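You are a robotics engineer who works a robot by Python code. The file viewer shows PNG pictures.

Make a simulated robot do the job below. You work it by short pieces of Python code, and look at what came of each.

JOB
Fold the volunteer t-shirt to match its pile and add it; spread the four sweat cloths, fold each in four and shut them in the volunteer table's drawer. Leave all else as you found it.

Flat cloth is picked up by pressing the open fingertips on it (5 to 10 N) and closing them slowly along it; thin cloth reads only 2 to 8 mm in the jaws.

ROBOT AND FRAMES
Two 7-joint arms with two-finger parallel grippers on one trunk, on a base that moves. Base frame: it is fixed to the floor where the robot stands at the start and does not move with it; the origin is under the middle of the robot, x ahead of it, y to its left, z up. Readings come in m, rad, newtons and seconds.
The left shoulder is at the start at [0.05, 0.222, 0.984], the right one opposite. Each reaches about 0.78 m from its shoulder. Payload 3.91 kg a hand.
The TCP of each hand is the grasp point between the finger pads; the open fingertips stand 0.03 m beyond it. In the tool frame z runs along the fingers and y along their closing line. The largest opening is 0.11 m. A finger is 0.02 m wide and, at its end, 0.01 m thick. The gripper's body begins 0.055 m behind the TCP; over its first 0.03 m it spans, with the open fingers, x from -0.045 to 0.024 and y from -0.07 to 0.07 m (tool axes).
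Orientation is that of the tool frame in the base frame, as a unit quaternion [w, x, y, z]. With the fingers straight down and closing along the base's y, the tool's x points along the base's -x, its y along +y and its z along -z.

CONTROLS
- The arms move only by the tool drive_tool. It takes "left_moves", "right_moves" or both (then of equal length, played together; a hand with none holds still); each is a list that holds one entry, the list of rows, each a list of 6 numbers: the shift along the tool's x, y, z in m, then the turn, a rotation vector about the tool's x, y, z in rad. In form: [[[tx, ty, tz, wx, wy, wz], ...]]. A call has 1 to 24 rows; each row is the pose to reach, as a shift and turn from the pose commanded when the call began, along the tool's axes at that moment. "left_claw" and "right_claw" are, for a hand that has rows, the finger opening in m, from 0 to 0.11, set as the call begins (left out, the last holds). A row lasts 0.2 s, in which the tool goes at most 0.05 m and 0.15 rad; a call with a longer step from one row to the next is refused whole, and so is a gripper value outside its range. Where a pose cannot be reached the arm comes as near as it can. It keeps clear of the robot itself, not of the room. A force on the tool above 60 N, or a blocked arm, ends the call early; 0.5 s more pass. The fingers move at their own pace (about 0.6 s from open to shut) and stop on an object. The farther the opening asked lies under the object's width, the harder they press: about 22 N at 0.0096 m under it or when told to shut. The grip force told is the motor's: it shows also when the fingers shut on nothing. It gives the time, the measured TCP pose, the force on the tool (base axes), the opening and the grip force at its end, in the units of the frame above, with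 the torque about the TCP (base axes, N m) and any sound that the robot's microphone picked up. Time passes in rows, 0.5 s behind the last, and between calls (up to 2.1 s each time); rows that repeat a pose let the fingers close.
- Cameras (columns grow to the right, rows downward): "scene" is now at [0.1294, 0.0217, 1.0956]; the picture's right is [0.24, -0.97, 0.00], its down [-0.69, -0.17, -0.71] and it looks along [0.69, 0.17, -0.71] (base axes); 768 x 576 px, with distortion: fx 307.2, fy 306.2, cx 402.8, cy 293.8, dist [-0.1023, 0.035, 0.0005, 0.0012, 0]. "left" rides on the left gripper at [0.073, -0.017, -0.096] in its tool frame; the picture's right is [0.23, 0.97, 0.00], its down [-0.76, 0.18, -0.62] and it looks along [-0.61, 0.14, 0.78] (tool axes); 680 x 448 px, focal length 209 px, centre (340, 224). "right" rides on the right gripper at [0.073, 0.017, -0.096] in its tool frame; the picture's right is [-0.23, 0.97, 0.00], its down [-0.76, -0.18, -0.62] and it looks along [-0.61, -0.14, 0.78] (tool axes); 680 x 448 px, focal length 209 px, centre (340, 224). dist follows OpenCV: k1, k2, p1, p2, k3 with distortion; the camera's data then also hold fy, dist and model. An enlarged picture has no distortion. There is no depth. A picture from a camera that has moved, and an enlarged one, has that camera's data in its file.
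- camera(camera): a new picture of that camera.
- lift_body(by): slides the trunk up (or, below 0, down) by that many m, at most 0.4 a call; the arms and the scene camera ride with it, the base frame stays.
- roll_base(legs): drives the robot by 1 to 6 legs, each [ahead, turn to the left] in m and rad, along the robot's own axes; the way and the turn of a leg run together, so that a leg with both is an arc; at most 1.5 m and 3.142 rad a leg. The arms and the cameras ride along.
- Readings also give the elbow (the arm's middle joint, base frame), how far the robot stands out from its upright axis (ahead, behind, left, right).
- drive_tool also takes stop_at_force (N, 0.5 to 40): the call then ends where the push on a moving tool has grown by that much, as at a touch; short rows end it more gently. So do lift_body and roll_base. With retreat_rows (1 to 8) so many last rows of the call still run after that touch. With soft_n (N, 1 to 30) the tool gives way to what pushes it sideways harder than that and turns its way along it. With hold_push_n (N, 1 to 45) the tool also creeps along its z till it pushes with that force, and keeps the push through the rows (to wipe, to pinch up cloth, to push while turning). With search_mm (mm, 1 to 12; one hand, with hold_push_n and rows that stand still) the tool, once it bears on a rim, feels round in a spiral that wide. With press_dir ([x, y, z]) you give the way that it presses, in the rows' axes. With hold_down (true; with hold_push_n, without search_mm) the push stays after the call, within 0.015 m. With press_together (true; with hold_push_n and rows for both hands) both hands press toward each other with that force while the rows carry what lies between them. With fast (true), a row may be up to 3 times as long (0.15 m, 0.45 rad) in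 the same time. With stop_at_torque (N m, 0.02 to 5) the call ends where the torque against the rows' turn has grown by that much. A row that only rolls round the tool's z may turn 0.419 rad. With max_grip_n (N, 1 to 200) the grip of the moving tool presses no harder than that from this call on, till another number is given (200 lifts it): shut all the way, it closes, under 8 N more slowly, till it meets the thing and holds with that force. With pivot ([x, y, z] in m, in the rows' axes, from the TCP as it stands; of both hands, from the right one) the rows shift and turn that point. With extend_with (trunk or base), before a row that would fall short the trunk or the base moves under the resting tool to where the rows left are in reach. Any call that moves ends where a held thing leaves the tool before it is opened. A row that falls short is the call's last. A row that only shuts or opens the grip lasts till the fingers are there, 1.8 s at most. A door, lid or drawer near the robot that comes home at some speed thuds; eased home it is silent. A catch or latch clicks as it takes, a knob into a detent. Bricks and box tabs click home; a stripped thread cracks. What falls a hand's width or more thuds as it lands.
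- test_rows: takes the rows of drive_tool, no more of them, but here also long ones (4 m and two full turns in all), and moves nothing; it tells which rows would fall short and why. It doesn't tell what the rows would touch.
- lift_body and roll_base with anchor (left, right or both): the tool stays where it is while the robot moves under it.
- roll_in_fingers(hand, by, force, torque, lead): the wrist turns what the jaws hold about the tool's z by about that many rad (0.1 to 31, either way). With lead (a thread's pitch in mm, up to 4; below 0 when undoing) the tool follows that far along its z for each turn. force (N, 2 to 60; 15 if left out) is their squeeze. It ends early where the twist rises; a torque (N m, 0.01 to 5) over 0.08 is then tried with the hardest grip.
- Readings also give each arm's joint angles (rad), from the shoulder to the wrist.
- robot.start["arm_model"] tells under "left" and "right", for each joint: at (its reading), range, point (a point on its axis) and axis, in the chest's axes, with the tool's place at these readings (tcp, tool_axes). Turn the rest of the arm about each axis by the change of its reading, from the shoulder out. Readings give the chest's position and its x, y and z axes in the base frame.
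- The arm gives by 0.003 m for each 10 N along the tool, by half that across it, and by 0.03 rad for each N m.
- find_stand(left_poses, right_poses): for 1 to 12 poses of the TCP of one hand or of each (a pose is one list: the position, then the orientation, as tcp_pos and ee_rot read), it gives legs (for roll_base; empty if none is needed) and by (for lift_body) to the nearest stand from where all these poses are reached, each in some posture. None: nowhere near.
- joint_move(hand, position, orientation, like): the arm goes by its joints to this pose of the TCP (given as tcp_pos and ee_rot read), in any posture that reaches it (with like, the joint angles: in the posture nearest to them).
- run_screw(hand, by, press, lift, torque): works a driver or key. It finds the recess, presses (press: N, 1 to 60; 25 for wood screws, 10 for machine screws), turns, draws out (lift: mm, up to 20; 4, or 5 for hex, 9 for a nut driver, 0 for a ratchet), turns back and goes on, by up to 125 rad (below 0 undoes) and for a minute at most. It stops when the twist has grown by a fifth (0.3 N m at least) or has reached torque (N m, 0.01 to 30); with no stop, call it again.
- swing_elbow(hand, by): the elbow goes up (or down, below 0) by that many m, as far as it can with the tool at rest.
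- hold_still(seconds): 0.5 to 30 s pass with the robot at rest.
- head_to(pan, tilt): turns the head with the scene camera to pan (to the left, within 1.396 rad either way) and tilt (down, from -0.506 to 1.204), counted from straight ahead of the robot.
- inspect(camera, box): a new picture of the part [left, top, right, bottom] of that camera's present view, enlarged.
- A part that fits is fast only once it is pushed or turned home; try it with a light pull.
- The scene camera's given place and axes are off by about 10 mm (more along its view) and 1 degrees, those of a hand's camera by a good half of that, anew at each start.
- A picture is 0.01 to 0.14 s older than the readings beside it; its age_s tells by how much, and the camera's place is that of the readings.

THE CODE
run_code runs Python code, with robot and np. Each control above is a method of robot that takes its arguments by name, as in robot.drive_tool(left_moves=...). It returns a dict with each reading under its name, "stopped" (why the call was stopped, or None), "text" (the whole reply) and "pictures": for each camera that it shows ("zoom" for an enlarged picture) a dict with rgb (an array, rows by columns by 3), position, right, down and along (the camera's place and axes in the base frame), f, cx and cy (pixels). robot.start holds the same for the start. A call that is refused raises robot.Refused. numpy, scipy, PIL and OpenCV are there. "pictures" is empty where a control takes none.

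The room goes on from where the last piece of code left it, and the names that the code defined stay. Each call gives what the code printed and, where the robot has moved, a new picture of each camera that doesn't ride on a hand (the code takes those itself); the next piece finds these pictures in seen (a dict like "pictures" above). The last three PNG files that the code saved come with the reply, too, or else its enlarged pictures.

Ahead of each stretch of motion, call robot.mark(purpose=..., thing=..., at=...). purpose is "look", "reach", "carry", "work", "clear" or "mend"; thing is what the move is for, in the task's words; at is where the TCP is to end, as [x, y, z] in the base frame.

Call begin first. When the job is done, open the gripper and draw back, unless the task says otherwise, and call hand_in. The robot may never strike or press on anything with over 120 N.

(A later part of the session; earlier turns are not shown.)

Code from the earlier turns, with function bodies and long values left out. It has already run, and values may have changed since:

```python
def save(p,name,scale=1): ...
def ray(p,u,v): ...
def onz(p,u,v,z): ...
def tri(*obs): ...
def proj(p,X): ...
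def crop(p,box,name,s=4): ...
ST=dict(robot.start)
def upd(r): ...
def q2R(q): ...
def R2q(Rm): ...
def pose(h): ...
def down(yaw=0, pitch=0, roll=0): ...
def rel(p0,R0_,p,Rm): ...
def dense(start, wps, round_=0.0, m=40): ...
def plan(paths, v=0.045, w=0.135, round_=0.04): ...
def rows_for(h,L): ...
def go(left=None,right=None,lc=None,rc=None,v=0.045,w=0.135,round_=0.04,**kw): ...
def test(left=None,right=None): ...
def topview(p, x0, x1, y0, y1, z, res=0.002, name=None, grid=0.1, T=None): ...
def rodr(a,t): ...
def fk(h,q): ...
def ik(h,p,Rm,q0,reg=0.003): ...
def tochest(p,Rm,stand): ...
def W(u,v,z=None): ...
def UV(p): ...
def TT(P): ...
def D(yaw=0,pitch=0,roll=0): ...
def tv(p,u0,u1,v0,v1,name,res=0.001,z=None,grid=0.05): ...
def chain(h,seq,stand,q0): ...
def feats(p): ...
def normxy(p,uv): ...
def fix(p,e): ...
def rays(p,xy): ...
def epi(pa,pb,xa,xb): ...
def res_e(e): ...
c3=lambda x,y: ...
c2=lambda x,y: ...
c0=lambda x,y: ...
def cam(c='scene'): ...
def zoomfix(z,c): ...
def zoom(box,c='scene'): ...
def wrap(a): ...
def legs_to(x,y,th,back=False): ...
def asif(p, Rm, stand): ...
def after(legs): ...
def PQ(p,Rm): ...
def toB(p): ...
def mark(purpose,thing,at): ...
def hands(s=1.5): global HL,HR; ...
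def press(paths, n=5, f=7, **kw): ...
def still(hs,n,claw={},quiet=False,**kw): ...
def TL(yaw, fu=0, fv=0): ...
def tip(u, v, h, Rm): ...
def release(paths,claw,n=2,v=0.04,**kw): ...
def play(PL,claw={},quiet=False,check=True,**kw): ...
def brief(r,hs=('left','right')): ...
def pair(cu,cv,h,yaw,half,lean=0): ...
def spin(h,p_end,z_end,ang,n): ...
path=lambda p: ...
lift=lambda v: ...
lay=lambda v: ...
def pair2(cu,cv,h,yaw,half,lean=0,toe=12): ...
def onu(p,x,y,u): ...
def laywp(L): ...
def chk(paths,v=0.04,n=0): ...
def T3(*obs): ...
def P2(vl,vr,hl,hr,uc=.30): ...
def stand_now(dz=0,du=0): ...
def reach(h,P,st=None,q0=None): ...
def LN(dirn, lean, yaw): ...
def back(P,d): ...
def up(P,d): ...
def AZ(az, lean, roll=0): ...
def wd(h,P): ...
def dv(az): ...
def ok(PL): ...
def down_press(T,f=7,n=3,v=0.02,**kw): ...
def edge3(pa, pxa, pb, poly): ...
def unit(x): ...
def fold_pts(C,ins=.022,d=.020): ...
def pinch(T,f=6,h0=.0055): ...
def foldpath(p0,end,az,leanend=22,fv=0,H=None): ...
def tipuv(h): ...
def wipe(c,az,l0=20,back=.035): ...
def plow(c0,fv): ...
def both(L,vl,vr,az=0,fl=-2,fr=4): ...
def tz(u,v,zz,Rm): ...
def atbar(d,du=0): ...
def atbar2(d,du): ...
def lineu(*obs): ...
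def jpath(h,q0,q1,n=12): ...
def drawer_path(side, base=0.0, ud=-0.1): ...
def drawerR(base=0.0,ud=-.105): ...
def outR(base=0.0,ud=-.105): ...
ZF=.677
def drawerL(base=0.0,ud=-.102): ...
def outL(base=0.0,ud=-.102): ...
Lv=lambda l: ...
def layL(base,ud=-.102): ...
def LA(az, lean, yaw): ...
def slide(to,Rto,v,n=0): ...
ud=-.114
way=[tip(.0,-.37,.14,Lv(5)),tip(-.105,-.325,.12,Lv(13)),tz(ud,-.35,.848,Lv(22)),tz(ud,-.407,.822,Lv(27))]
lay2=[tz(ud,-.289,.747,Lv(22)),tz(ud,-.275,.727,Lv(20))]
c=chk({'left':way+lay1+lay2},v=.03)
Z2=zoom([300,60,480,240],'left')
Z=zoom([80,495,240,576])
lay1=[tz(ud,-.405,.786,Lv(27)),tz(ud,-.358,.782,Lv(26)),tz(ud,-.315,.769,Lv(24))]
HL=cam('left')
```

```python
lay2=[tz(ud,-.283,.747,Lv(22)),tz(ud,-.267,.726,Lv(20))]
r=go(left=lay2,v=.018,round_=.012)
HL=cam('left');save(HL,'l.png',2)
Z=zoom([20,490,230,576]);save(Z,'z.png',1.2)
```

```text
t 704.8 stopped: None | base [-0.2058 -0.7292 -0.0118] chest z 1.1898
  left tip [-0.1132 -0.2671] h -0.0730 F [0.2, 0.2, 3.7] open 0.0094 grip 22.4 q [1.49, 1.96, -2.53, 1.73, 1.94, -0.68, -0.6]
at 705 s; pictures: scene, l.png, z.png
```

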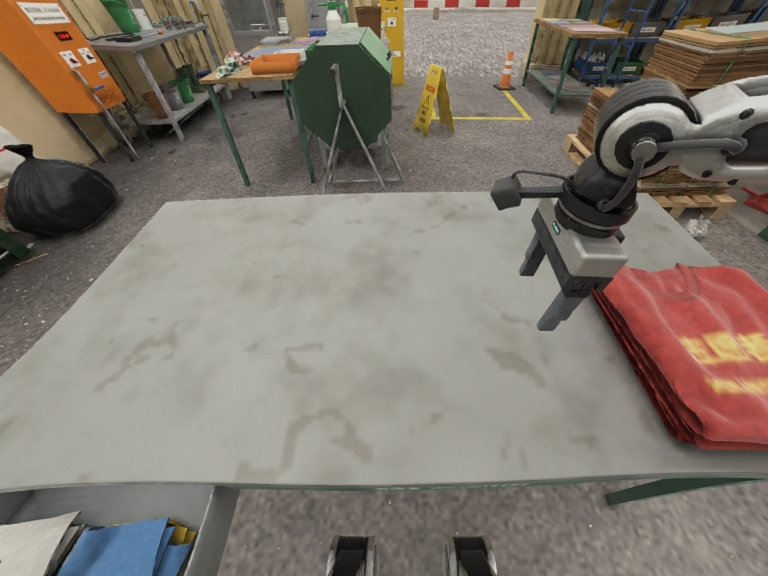

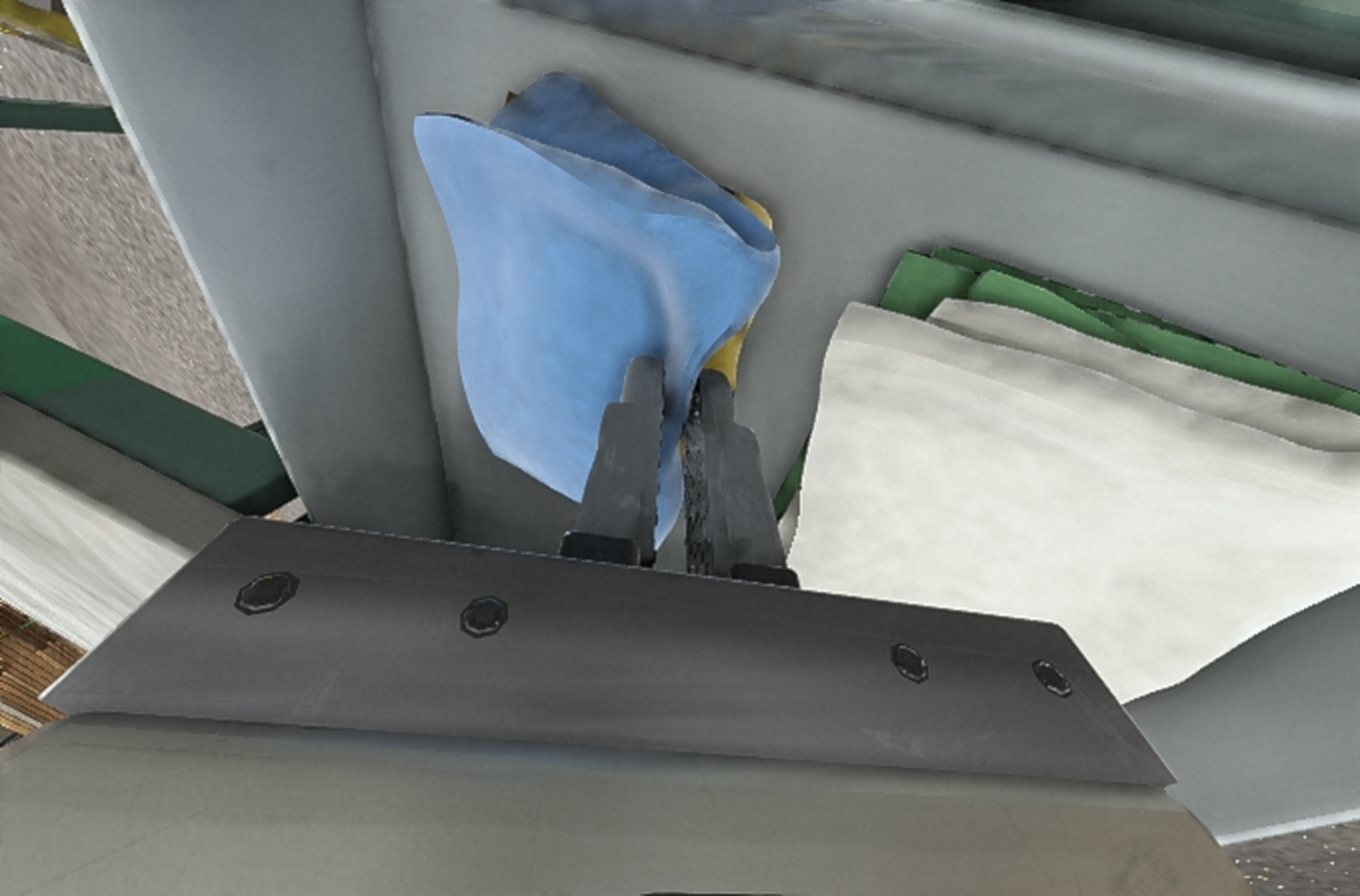

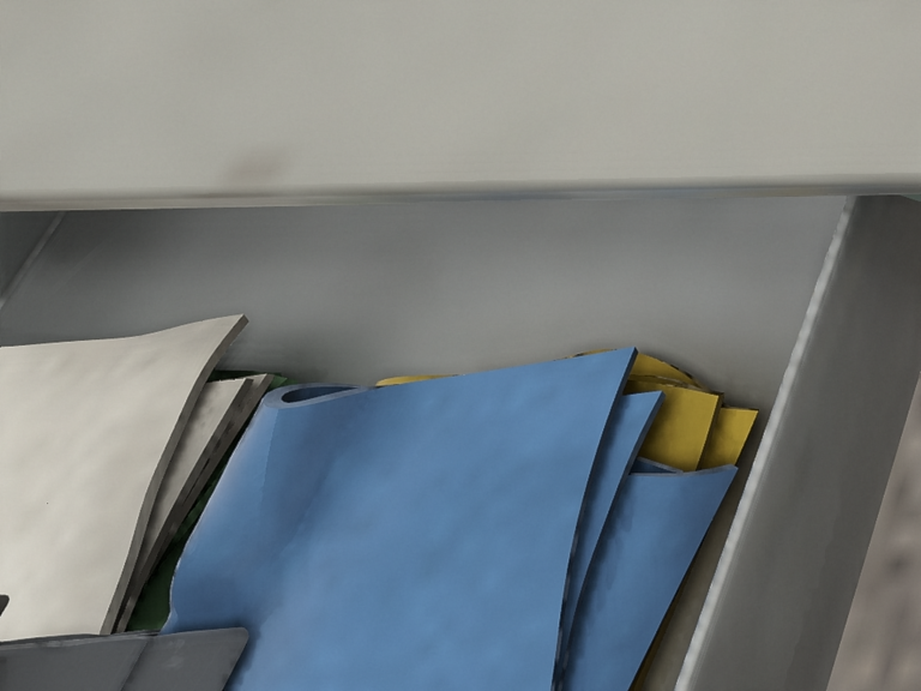

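```python
s=1.2
print('top far corner',T3((Z,635/s,348/s),(HL,494/2,453/2)))
for n,(x,y),zs in [('2nd',(661,393),(.708,.715)),('3rd',(640,460),(.70,.707)),('bottom',(736,467),(.695,.703)),('fold far',(270,395),(.725,.735)),('yellow top',(718,395),(.695,.70)),('yellow low',(757,410),(.682,.69))]:
    print(n,[UV(onz(Z,x/s,y/s,z)).round(3).tolist() for z in zs])
for n,(x,y),zs in [('top near corner',(418,120),(.715,.725)),('bottom near corner',(555,73),(.697,.705)),('apex',(778,250),(.72,.73))]:
    print(n,[UV(onz(HL,x/2,y/2,z)).round(3).tolist() for z in zs])
tv(HL,-.24,.02,-.48,-.12,'a.png',res=0.0004,z=.71);
```

```text
top far corner (array([-0.035 , -0.355 , -0.0826]), array([0.0006, 0.0006]))
2nd [[-0.048, -0.365], [-0.048, -0.369]]
3rd [[-0.065, -0.362], [-0.065, -0.366]]
bottom [[-0.067, -0.393], [-0.067, -0.398]]
fold far [[-0.047, -0.242], [-0.047, -0.251]]
yellow top [[-0.048, -0.377], [-0.048, -0.38]]
yellow low [[-0.052, -0.386], [-0.052, -0.39]]
top near corner [[-0.166, -0.38], [-0.167, -0.369]]
bottom near corner [[-0.188, -0.341], [-0.188, -0.336]]
apex [[-0.164, -0.252], [-0.165, -0.251]]
at 705 s; pictures: a.png
```

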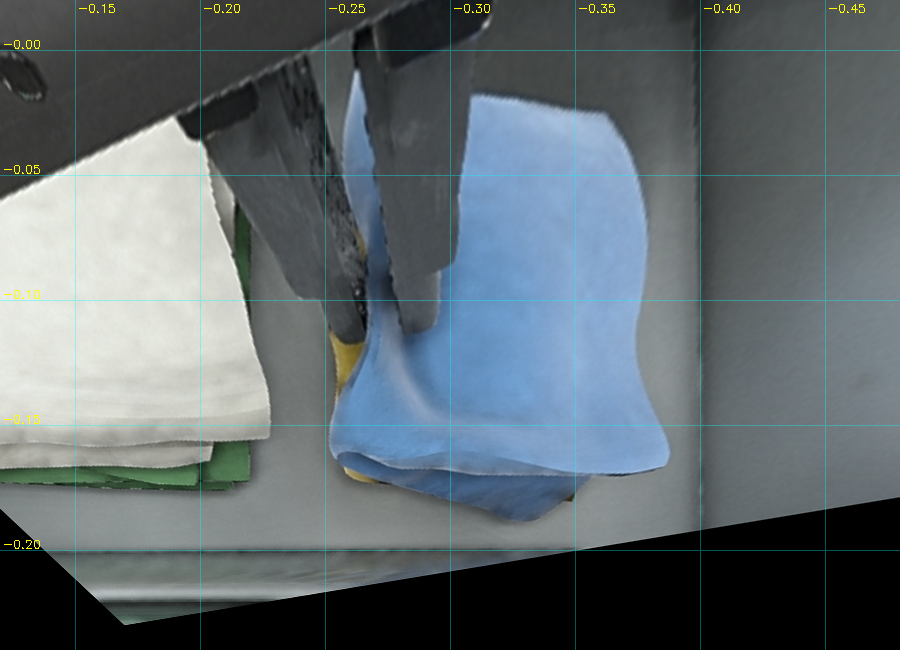

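```python
def relay(l,ud=-.112):
    up=[tz(ud,-.295,.765,Lv(24)),tz(ud,-.36,.835,Lv(.6*l+10)),tz(ud,-.415,.872,Lv(l-5)),tz(ud,-.497,.868,Lv(l)),tz(ud,-.497,.828,Lv(l))]
    dr=[tz(ud,-.43,.812,Lv(l-8)),tz(ud,-.372,.787,Lv(32)),tz(ud,-.325,.762,Lv(26))]
    dn=[tz(ud,-.296,.74,Lv(23)),tz(ud,-.284,.725,Lv(20))]
    return up,dr,dn
for l in (40,48,55):
    up,dr,dn=relay(l)
    print(l,[round(float(wd('left',p)),3) for p in up+dr+dn],chk({'left':up+dr+dn},v=.03))
    q=np.array(ST['left_joint angles'])
    for X in up+dr+dn:
        o=reach('left',X,q0=q);q=o[0]
        print('    ',np.round(q,2).tolist(),round(o[1],3),jpath('left',q,q,1)[0][4:])
print(np.round(robot.start['arm_model']['left']['range'],2).tolist())
```

```text
40 [0.378, 0.324, 0.262, 0.22, 0.249, 0.276, 0.335, 0.364, 0.389, 0.397] ok 18
     [1.39, 2.07, -2.36, 1.88, 1.91, -0.78, -0.55] 0.0 (24, 'elbow', [-0.28, -0.24], 1.2)
     [1.31, 2.22, -2.17, 2.11, 1.99, -0.96, -0.5] 0.0 (34, 'elbow', [-0.31, -0.26], 1.22)
     [1.24, 2.3, -2.09, 2.35, 1.92, -0.94, -0.33] 0.0 (35, 'elbow', [-0.33, -0.27], 1.24)
     [1.25, 2.15, -2.28, 2.47, 1.81, -0.73, -0.19] 0.005 (41, 'elbow', [-0.3, -0.25], 1.23)
     [1.29, 2.01, -2.44, 2.4, 1.72, -0.57, -0.14] 0.0 (40, 'elbow', [-0.26, -0.23], 1.21)
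     [1.25, 2.09, -2.32, 2.3, 1.72, -0.66, -0.2] 0.0 (32, 'elbow', [-0.28, -0.24], 1.22)
     [1.37, 2.1, -2.38, 2.06, 1.91, -0.77, -0.47] 0.0 (32, 'elbow', [-0.29, -0.24], 1.2)
     [1.4, 2.05, -2.41, 1.94, 1.89, -0.74, -0.5] 0.0 (26, 'elbow', [-0.28, -0.24], 1.2)
     [1.46, 2.0, -2.49, 1.83, 1.91, -0.7, -0.54] 0.0 (23, 'elbow', [-0.26, -0.23], 1.19)
     [1.42, 1.93, -2.53, 1.79, 1.93, -0.59, -0.54] 0.0 (20, 'elbow', [-0.24, -0.22], 1.19)
48 [0.378, 0.342, 0.292, 0.25, 0.28, 0.306, 0.335, 0.364, 0.389, 0.397] ok 18
     [1.39, 2.07, -2.36, 1.88, 1.91, -0.78, -0.55] 0.0 (24, 'elbow', [-0.28, -0.24], 1.2)
     [1.36, 2.2, -2.21, 2.04, 2.09, -1.03, -0.59] 0.0 (39, 'elbow', [-0.31, -0.26], 1.21)
     [1.3, 2.27, -2.15, 2.24, 2.09, -1.03, -0.49] 0.0 (43, 'elbow', [-0.33, -0.27], 1.23)
     [1.32, 2.17, -2.34, 2.4, 2.0, -0.8, -0.37] 0.0 (48, 'elbow', [-0.3, -0.25], 1.21)
     [1.4, 2.02, -2.53, 2.29, 2.03, -0.67, -0.45] 0.0 (48, 'elbow', [-0.27, -0.23], 1.19)
     [1.34, 2.09, -2.39, 2.18, 1.99, -0.76, -0.47] 0.0 (40, 'elbow', [-0.29, -0.24], 1.21)
     [1.34, 2.08, -2.36, 2.06, 1.94, -0.75, -0.48] 0.0 (32, 'elbow', [-0.28, -0.24], 1.21)
     [1.36, 2.03, -2.4, 1.94, 1.91, -0.71, -0.51] 0.0 (26, 'elbow', [-0.27, -0.23], 1.2)
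     [1.42, 1.98, -2.48, 1.83, 1.94, -0.67, -0.56] 0.0 (23, 'elbow', [-0.26, -0.23], 1.19)
     [1.42, 1.93, -2.53, 1.79, 1.93, -0.59, -0.54] 0.0 (20, 'elbow', [-0.24, -0.22], 1.19)
55 [0.378, 0.358, 0.318, 0.277, 0.306, 0.333, 0.335, 0.364, 0.389, 0.397] ok 18
     [1.39, 2.07, -2.36, 1.88, 1.91, -0.78, -0.55] 0.0 (24, 'elbow', [-0.28, -0.24], 1.2)
     [1.4, 2.18, -2.25, 1.97, 2.16, -1.09, -0.66] 0.0 (43, 'elbow', [-0.31, -0.25], 1.2)
     [1.37, 2.24, -2.22, 2.13, 2.21, -1.12, -0.6] 0.0 (50, 'elbow', [-0.32, -0.26], 1.21)
     [1.41, 2.16, -2.42, 2.3, 2.16, -0.89, -0.52] 0.0 (55, 'elbow', [-0.3, -0.25], 1.2)
     [1.32, 1.91, -2.53, 2.18, 2.4, -0.67, -0.78] 0.0 (55, 'elbow', [-0.24, -0.22], 1.2)
     [1.25, 1.98, -2.38, 2.07, 2.32, -0.76, -0.75] 0.0 (47, 'elbow', [-0.25, -0.23], 1.21)
     [1.13, 1.99, -2.26, 2.06, 2.07, -0.63, -0.56] 0.0 (32, 'elbow', [-0.25, -0.23], 1.22)
     [1.15, 1.95, -2.29, 1.94, 2.06, -0.6, -0.59] 0.0 (26, 'elbow', [-0.24, -0.22], 1.22)
     [1.2, 1.89, -2.36, 1.83, 2.11, -0.56, -0.65] 0.0 (23, 'elbow', [-0.23, -0.22], 1.21)
     [1.2, 1.84, -2.41, 1.79, 2.09, -0.49, -0.64] 0.0 (20, 'elbow', [-0.22, -0.22], 1.2)
[[-1.15, 2.97], [-0.4, 2.57], [-2.57, 2.57], [0.03, 2.51], [-2.86, 2.86], [-2.01, 2.01], [-3.0, 3.0]]
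at 705 s; pictures: scene
```

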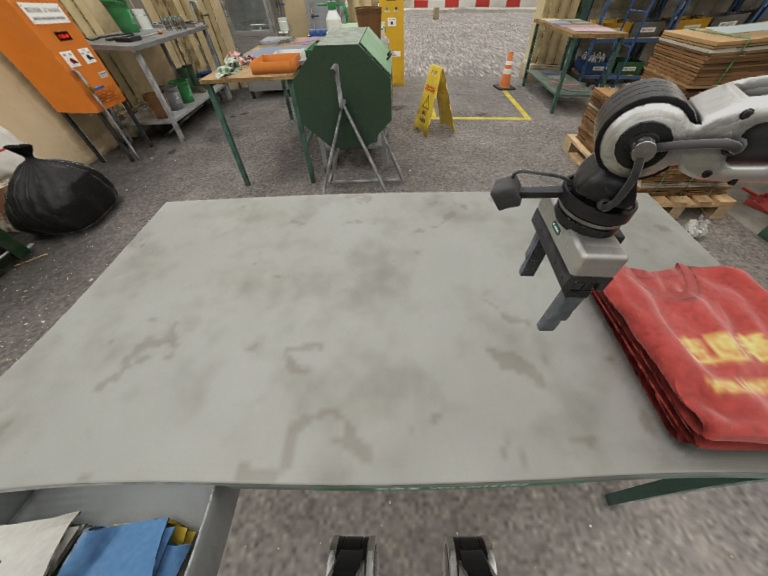

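```python
up,dr,dn=relay(48)
mark('mend','blue sweat cloth',dn[-1][0])
r=go(left=up[:4]+[tz(-.112,-.499,.852,Lv(48))],v=.028,round_=.025)
HL=cam('left');save(HL,'l.png',2)
Z=zoom([130,470,300,576]);save(Z,'z.png',1.2)
```

```text
t 708.0 stopped: None | base [-0.2057 -0.7292 -0.0118] chest z 1.1906
  left tip [-0.1123 -0.4992] h 0.0513 F [-0.4, -0.5, 3.6] open 0.0094 grip 22.7 q [1.33, 2.1, -2.4, 2.36, 2.0, -0.72, -0.39]
at 710 s; pictures: scene, l.png, z.png
```

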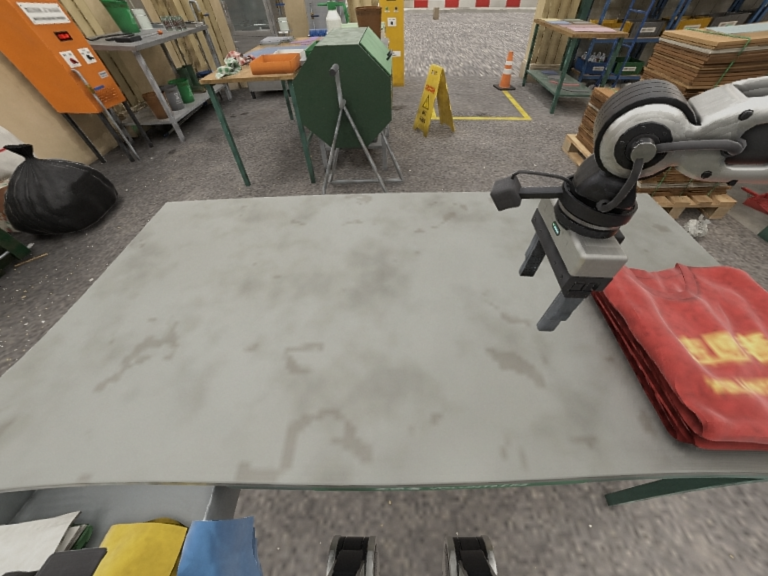

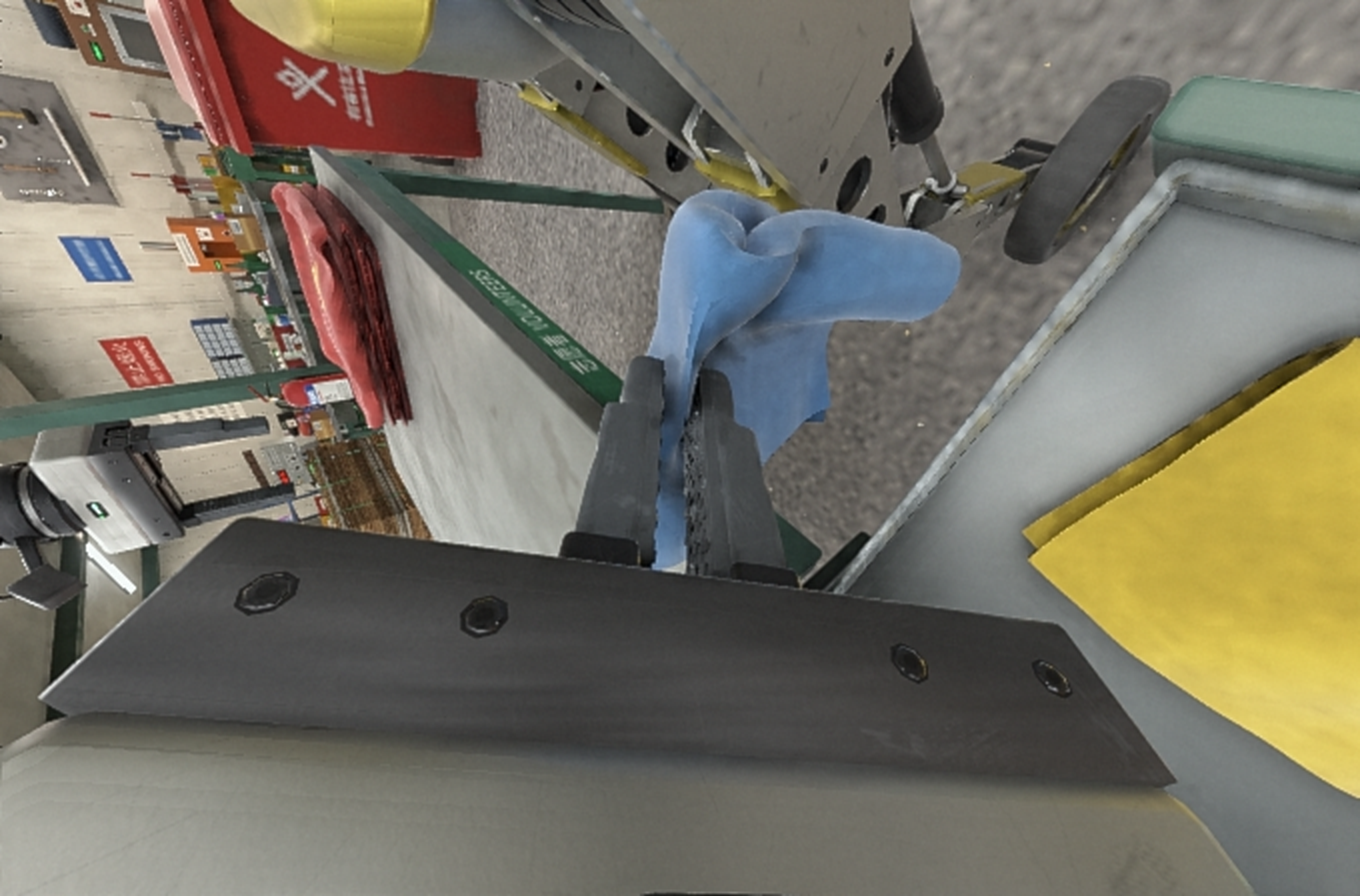

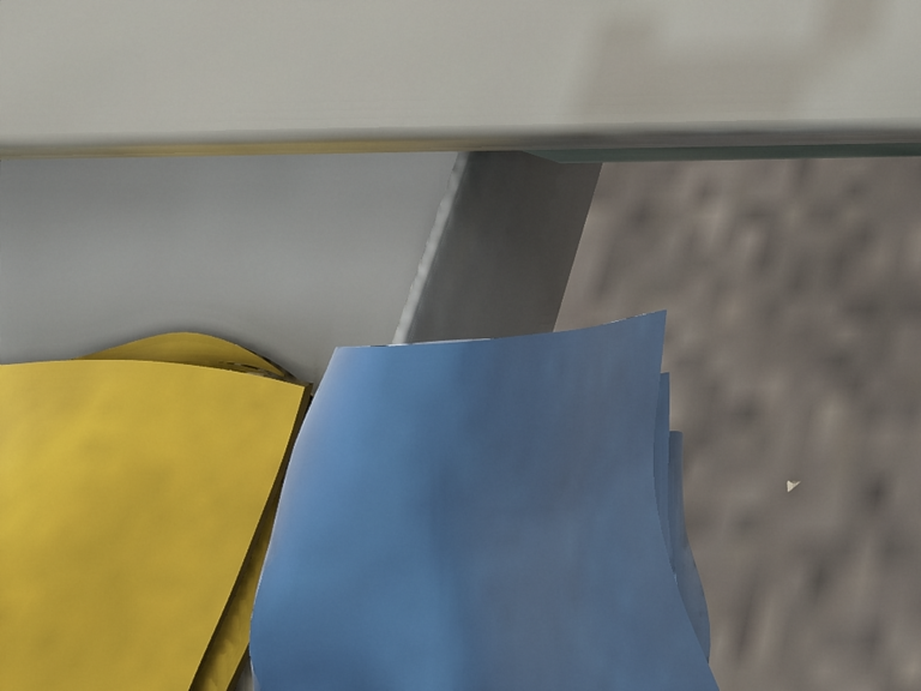

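```python
r=go(left=[tz(-.112,-.49,.826,Lv(47))]+dr[:2]+[tz(-.112,-.345,.772,Lv(28))],v=.02,round_=.015)
HL=cam('left');save(HL,'l.png',2)
Z=zoom([60,480,260,576]);save(Z,'z.png',1.2)
```

```text
t 712.2 stopped: None | base [-0.2057 -0.7292 -0.0118] chest z 1.1897
  left tip [-0.1125 -0.3453] h -0.0291 F [0.8, -0.9, 3.1] open 0.0086 grip 22.1 q [1.15, 1.97, -2.28, 1.99, 2.06, -0.61, -0.58]
at 713 s; pictures: scene, l.png, z.png
```

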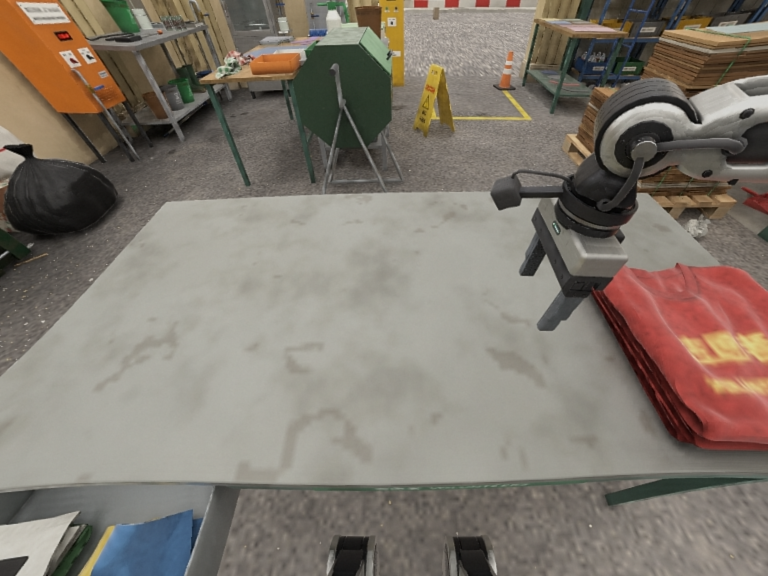

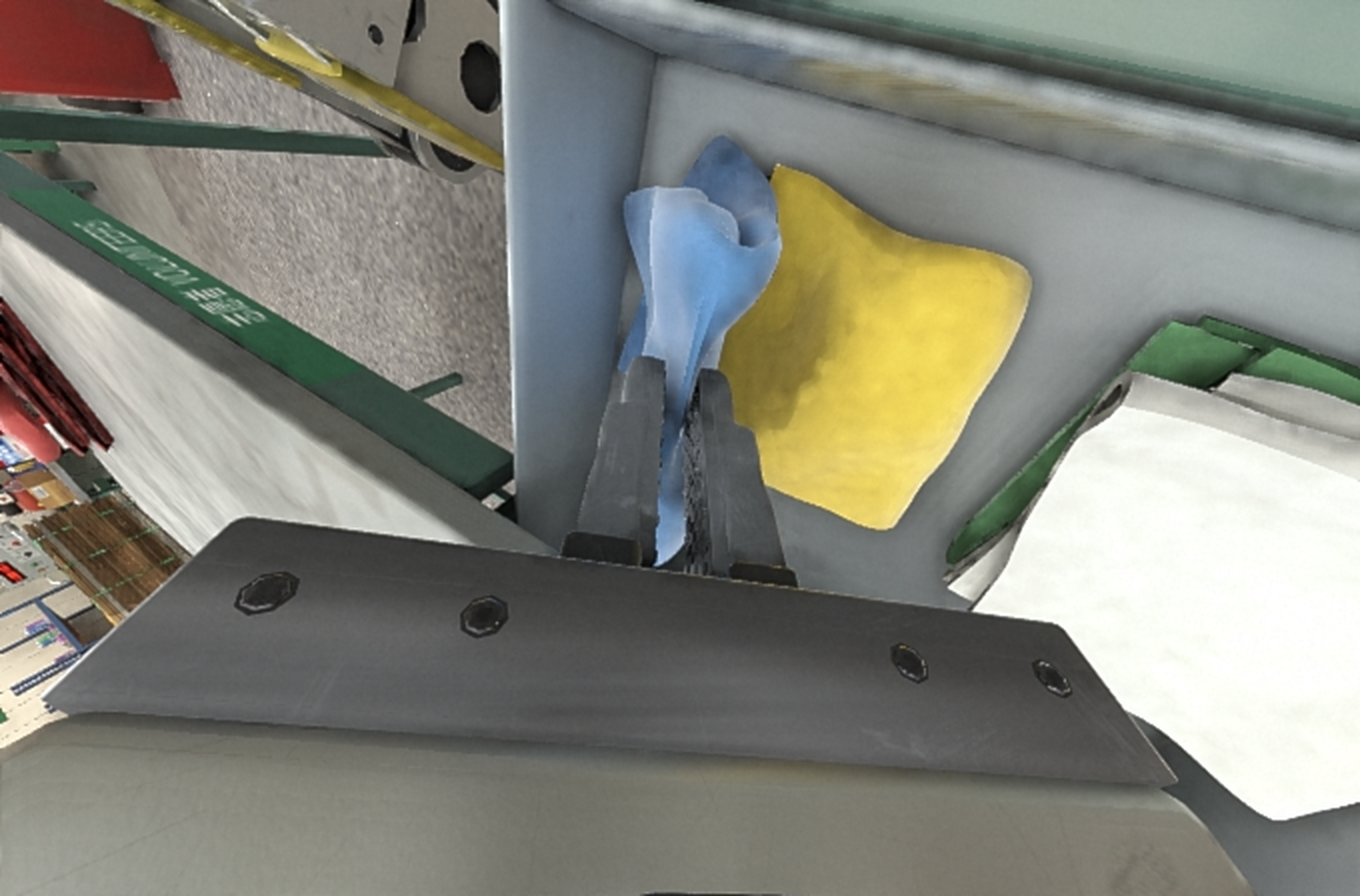

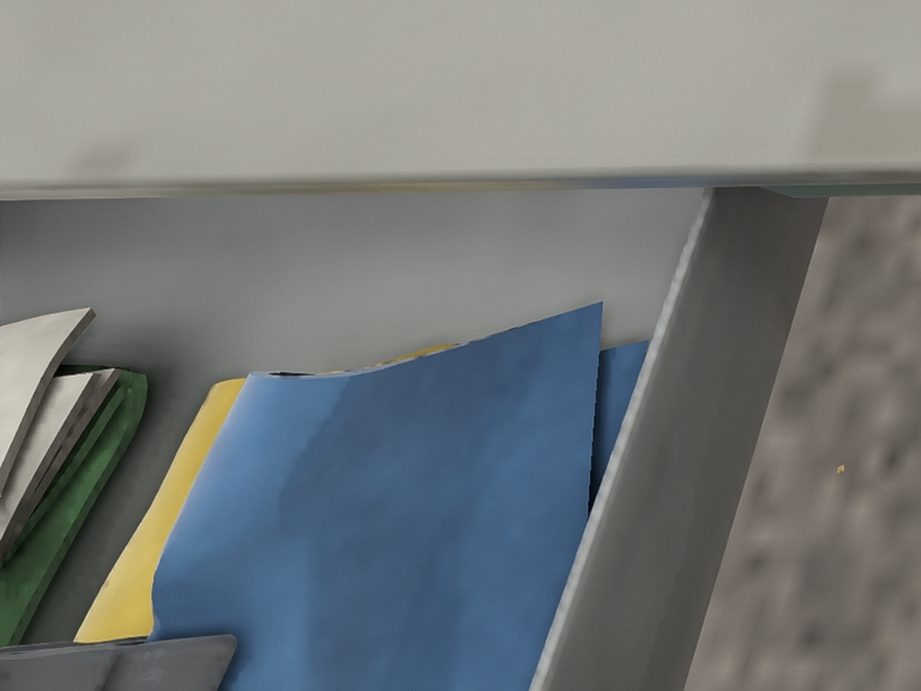

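```python
ud=-.112
r=go(left=[tz(ud,-.312,.756,Lv(25)),tz(ud,-.288,.739,Lv(22)),tz(ud,-.277,.725,Lv(20))],v=.017,round_=.012)
HL=cam('left');save(HL,'l.png',2)
Z=zoom([20,490,230,576]);save(Z,'z.png',1.2)
tv(HL,-.24,.02,-.48,-.12,'a.png',res=0.0004,z=.71);
```

```text
t 714.6 stopped: None | base [-0.2059 -0.7292 -0.0118] chest z 1.192
  left tip [-0.1112 -0.2777] h -0.0749 F [0.3, 0.6, 2.7] open 0.0078 grip 19.9 q [1.07, 1.79, -2.32, 1.75, 2.23, -0.47, -0.74]
at 715 s; pictures: scene, l.png, z.png, a.png
```

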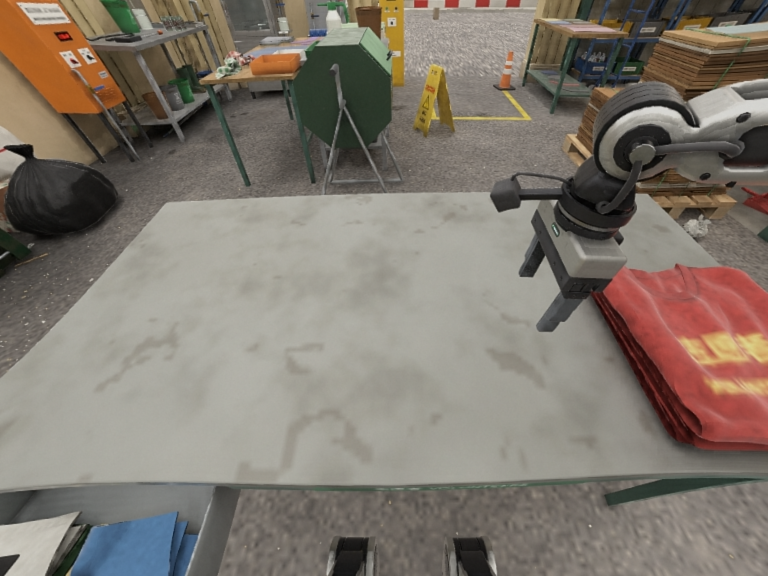

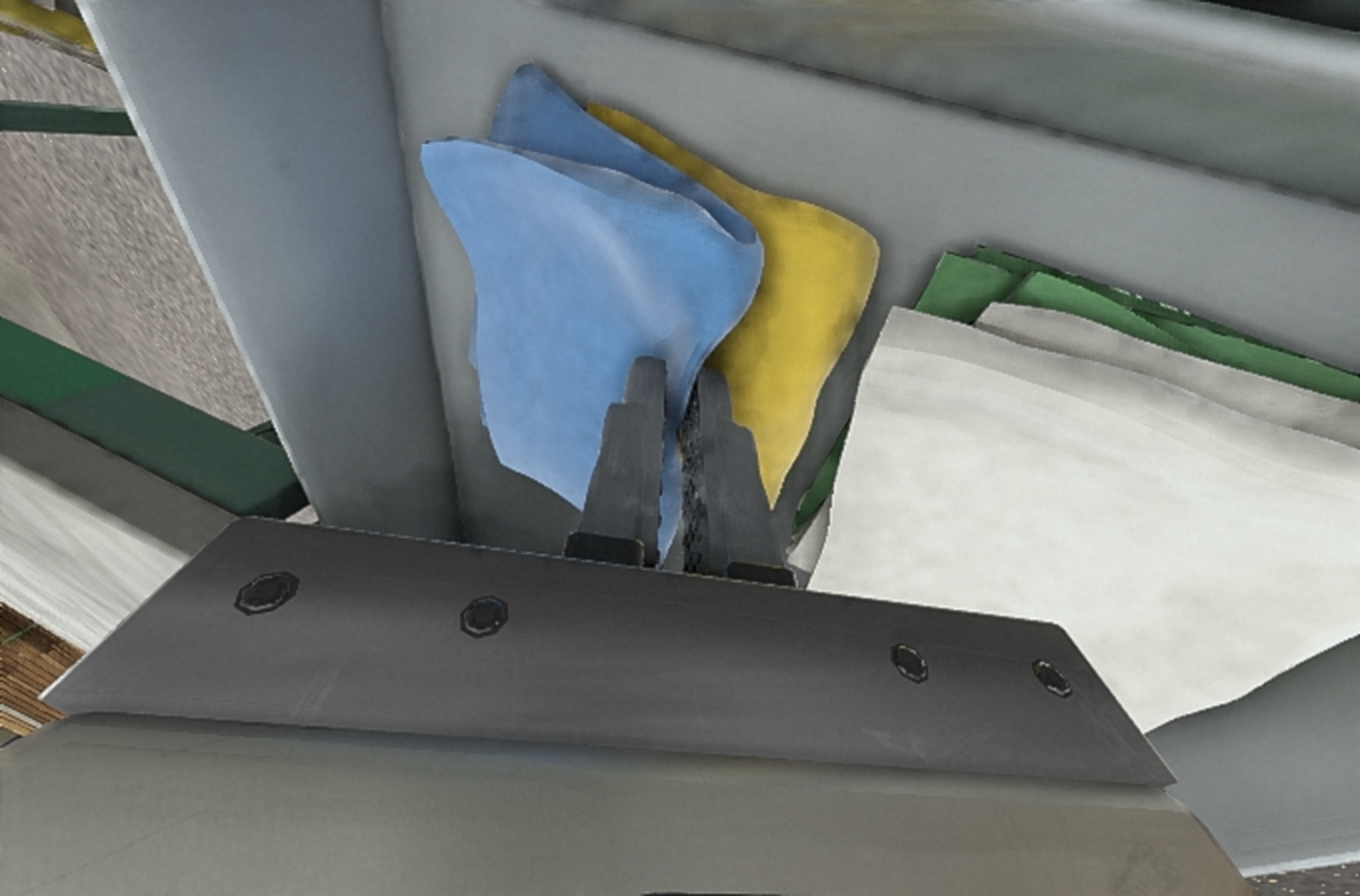

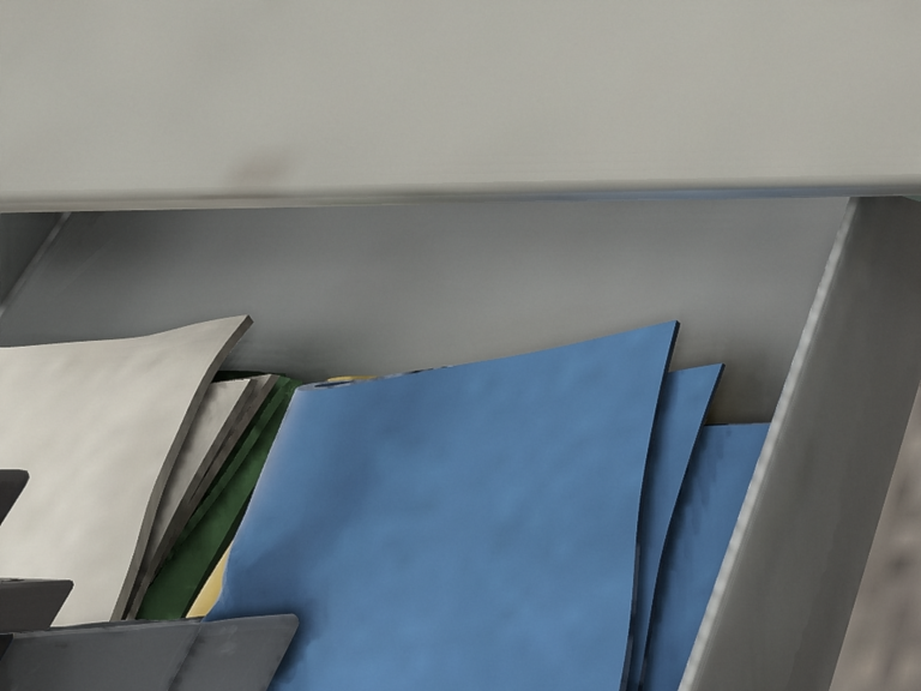

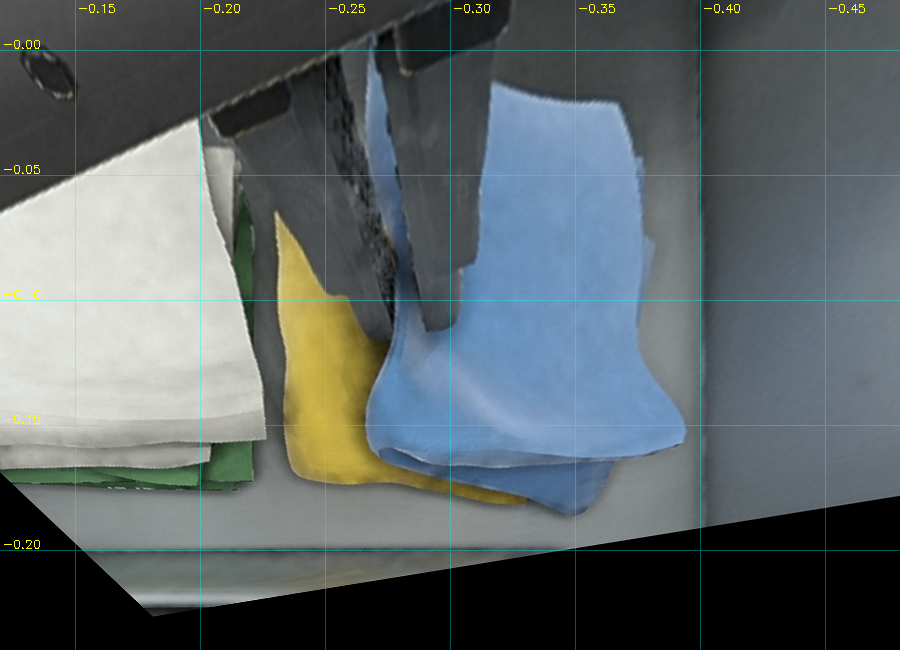

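```python
s=1.2
print('top far corner',T3((Z,678/s,321/s),(HL,501/2,463/2)))
print('2nd far corner',T3((Z,723/s,364/s),(HL,483/2,422/2)))
for z in (.68,.685,.69):
    print(z,'bottom far',UV(onz(HL,470/2,358/2,z)).round(3),'edge in scene',UV(onz(Z,765/s,423/s,z)).round(3),'bottom near',UV(onz(HL,527/2,64/2,z)).round(3))
for z in (.71,.72): print(z,'top near',UV(onz(HL,423/2,145/2,z)).round(3))
Z2=zoom([190,20,450,270],'left');save(Z2,'z2.png',1.6)
```

```text
top far corner (array([-0.0271, -0.3628, -0.0858]), array([0.0008, 0.0008]))
2nd far corner (array([-0.0395, -0.38  , -0.0947]), array([0.0001, 0.0001]))
0.68 bottom far [-0.056 -0.408] edge in scene [-0.055 -0.388] bottom near [-0.186 -0.372]
0.685 bottom far [-0.06  -0.403] edge in scene [-0.055 -0.391] bottom near [-0.186 -0.368]
0.69 bottom far [-0.063 -0.399] edge in scene [-0.056 -0.394] bottom near [-0.186 -0.365]
0.71 top near [-0.157 -0.392]
0.72 top near [-0.158 -0.382]
at 715 s; pictures: z2.png
```

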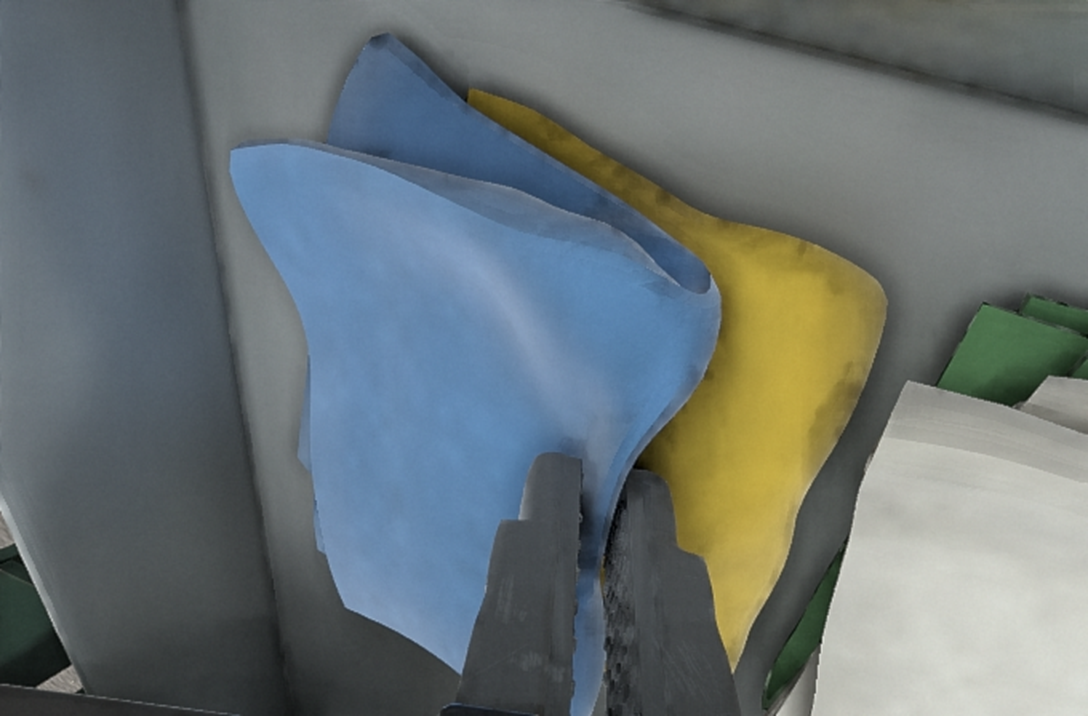

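```python
P=[tz(-.112,-.295,.75,Lv(22)),tz(-.118,-.33,.772,Lv(24)),tz(-.152,-.332,.772,Lv(24))]
print(chk({'left':P+[tz(-.156,-.28,.725,Lv(20))]},v=.02))
mark('mend','blue sweat cloth',tz(-.156,-.28,.725,Lv(20))[0])
r=go(left=P,v=.016,round_=.012)
HL=cam('left');save(HL,'l.png',2)
Z=zoom([20,490,230,576]);save(Z,'z.png',1.2)
```

```text
ok 8
t 716.6 stopped: None | base [-0.2059 -0.7292 -0.0138] chest z 1.1917
  left tip [-0.1523 -0.3319] h -0.0283 F [1.4, 0.5, 0.6] open 0.0078 grip 19.7 q [0.96, 2.0, -2.24, 2.02, 2.1, -0.47, -0.68]
at 717 s; pictures: scene, l.png, z.png
```

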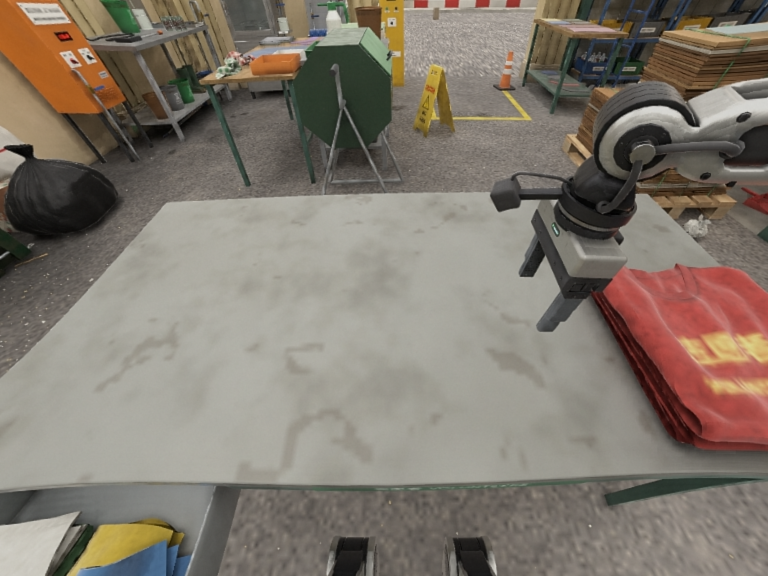

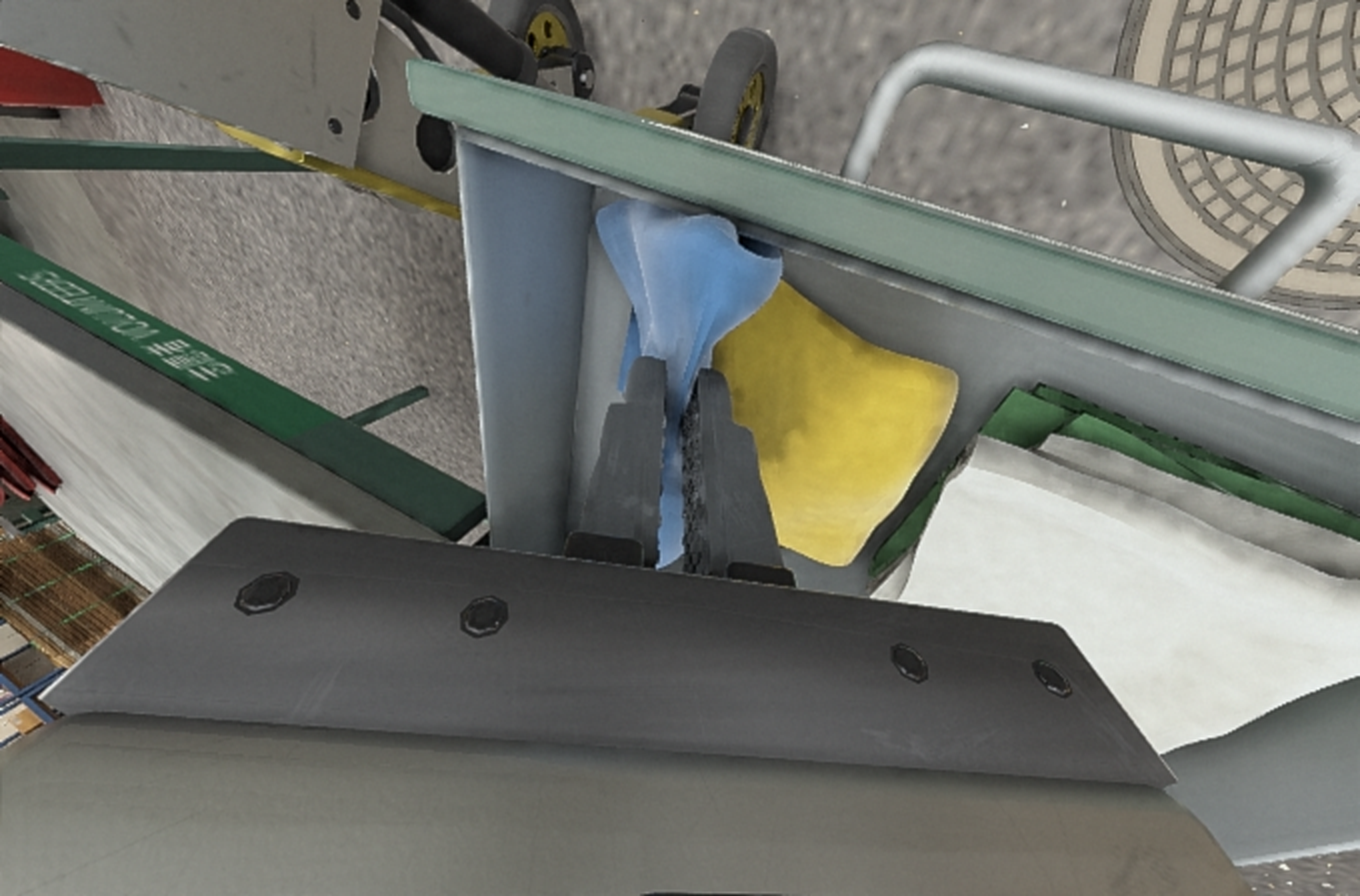

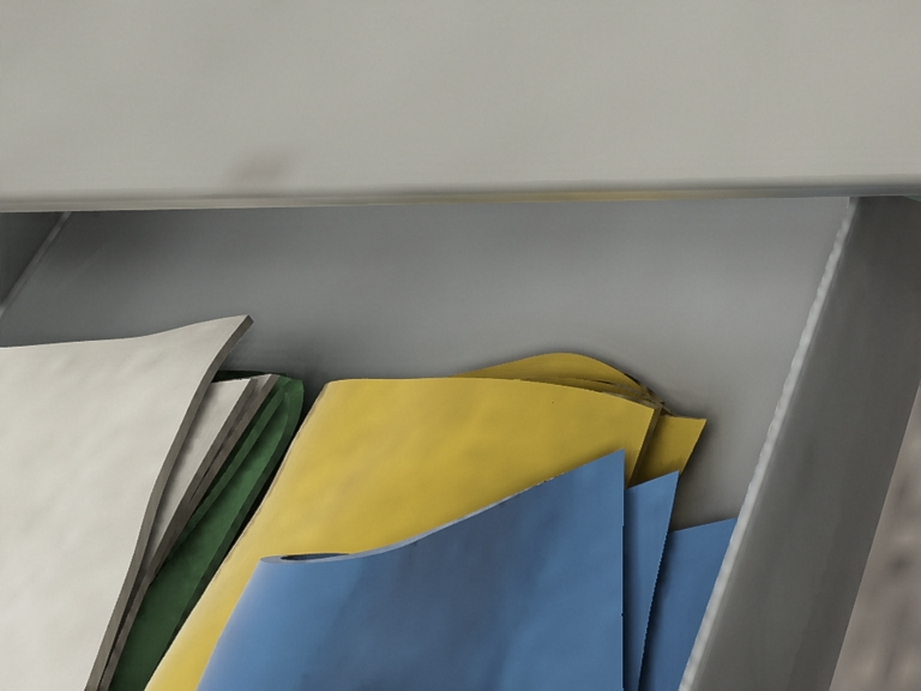

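```python
ud=-.155
r=go(left=[tz(ud,-.308,.753,Lv(23)),tz(ud,-.291,.736,Lv(22)),tz(ud,-.284,.721,Lv(20))],v=.016,round_=.012)
HL=cam('left');save(HL,'l.png',2)
Z=zoom([20,490,230,576]);save(Z,'z.png',1.2)
tv(HL,-.24,.02,-.48,-.12,'a.png',res=0.0004,z=.71);
```

```text
t 718.3 stopped: None | base [-0.2057 -0.7292 -0.0118] chest z 1.1917
  left tip [-0.154  -0.2837] h -0.0789 F [0.1, 0.5, 2.9] open 0.0078 grip 19.9 q [1.16, 1.87, -2.49, 1.78, 2.26, -0.42, -0.86]
at 719 s; pictures: scene, l.png, z.png, a.png
```

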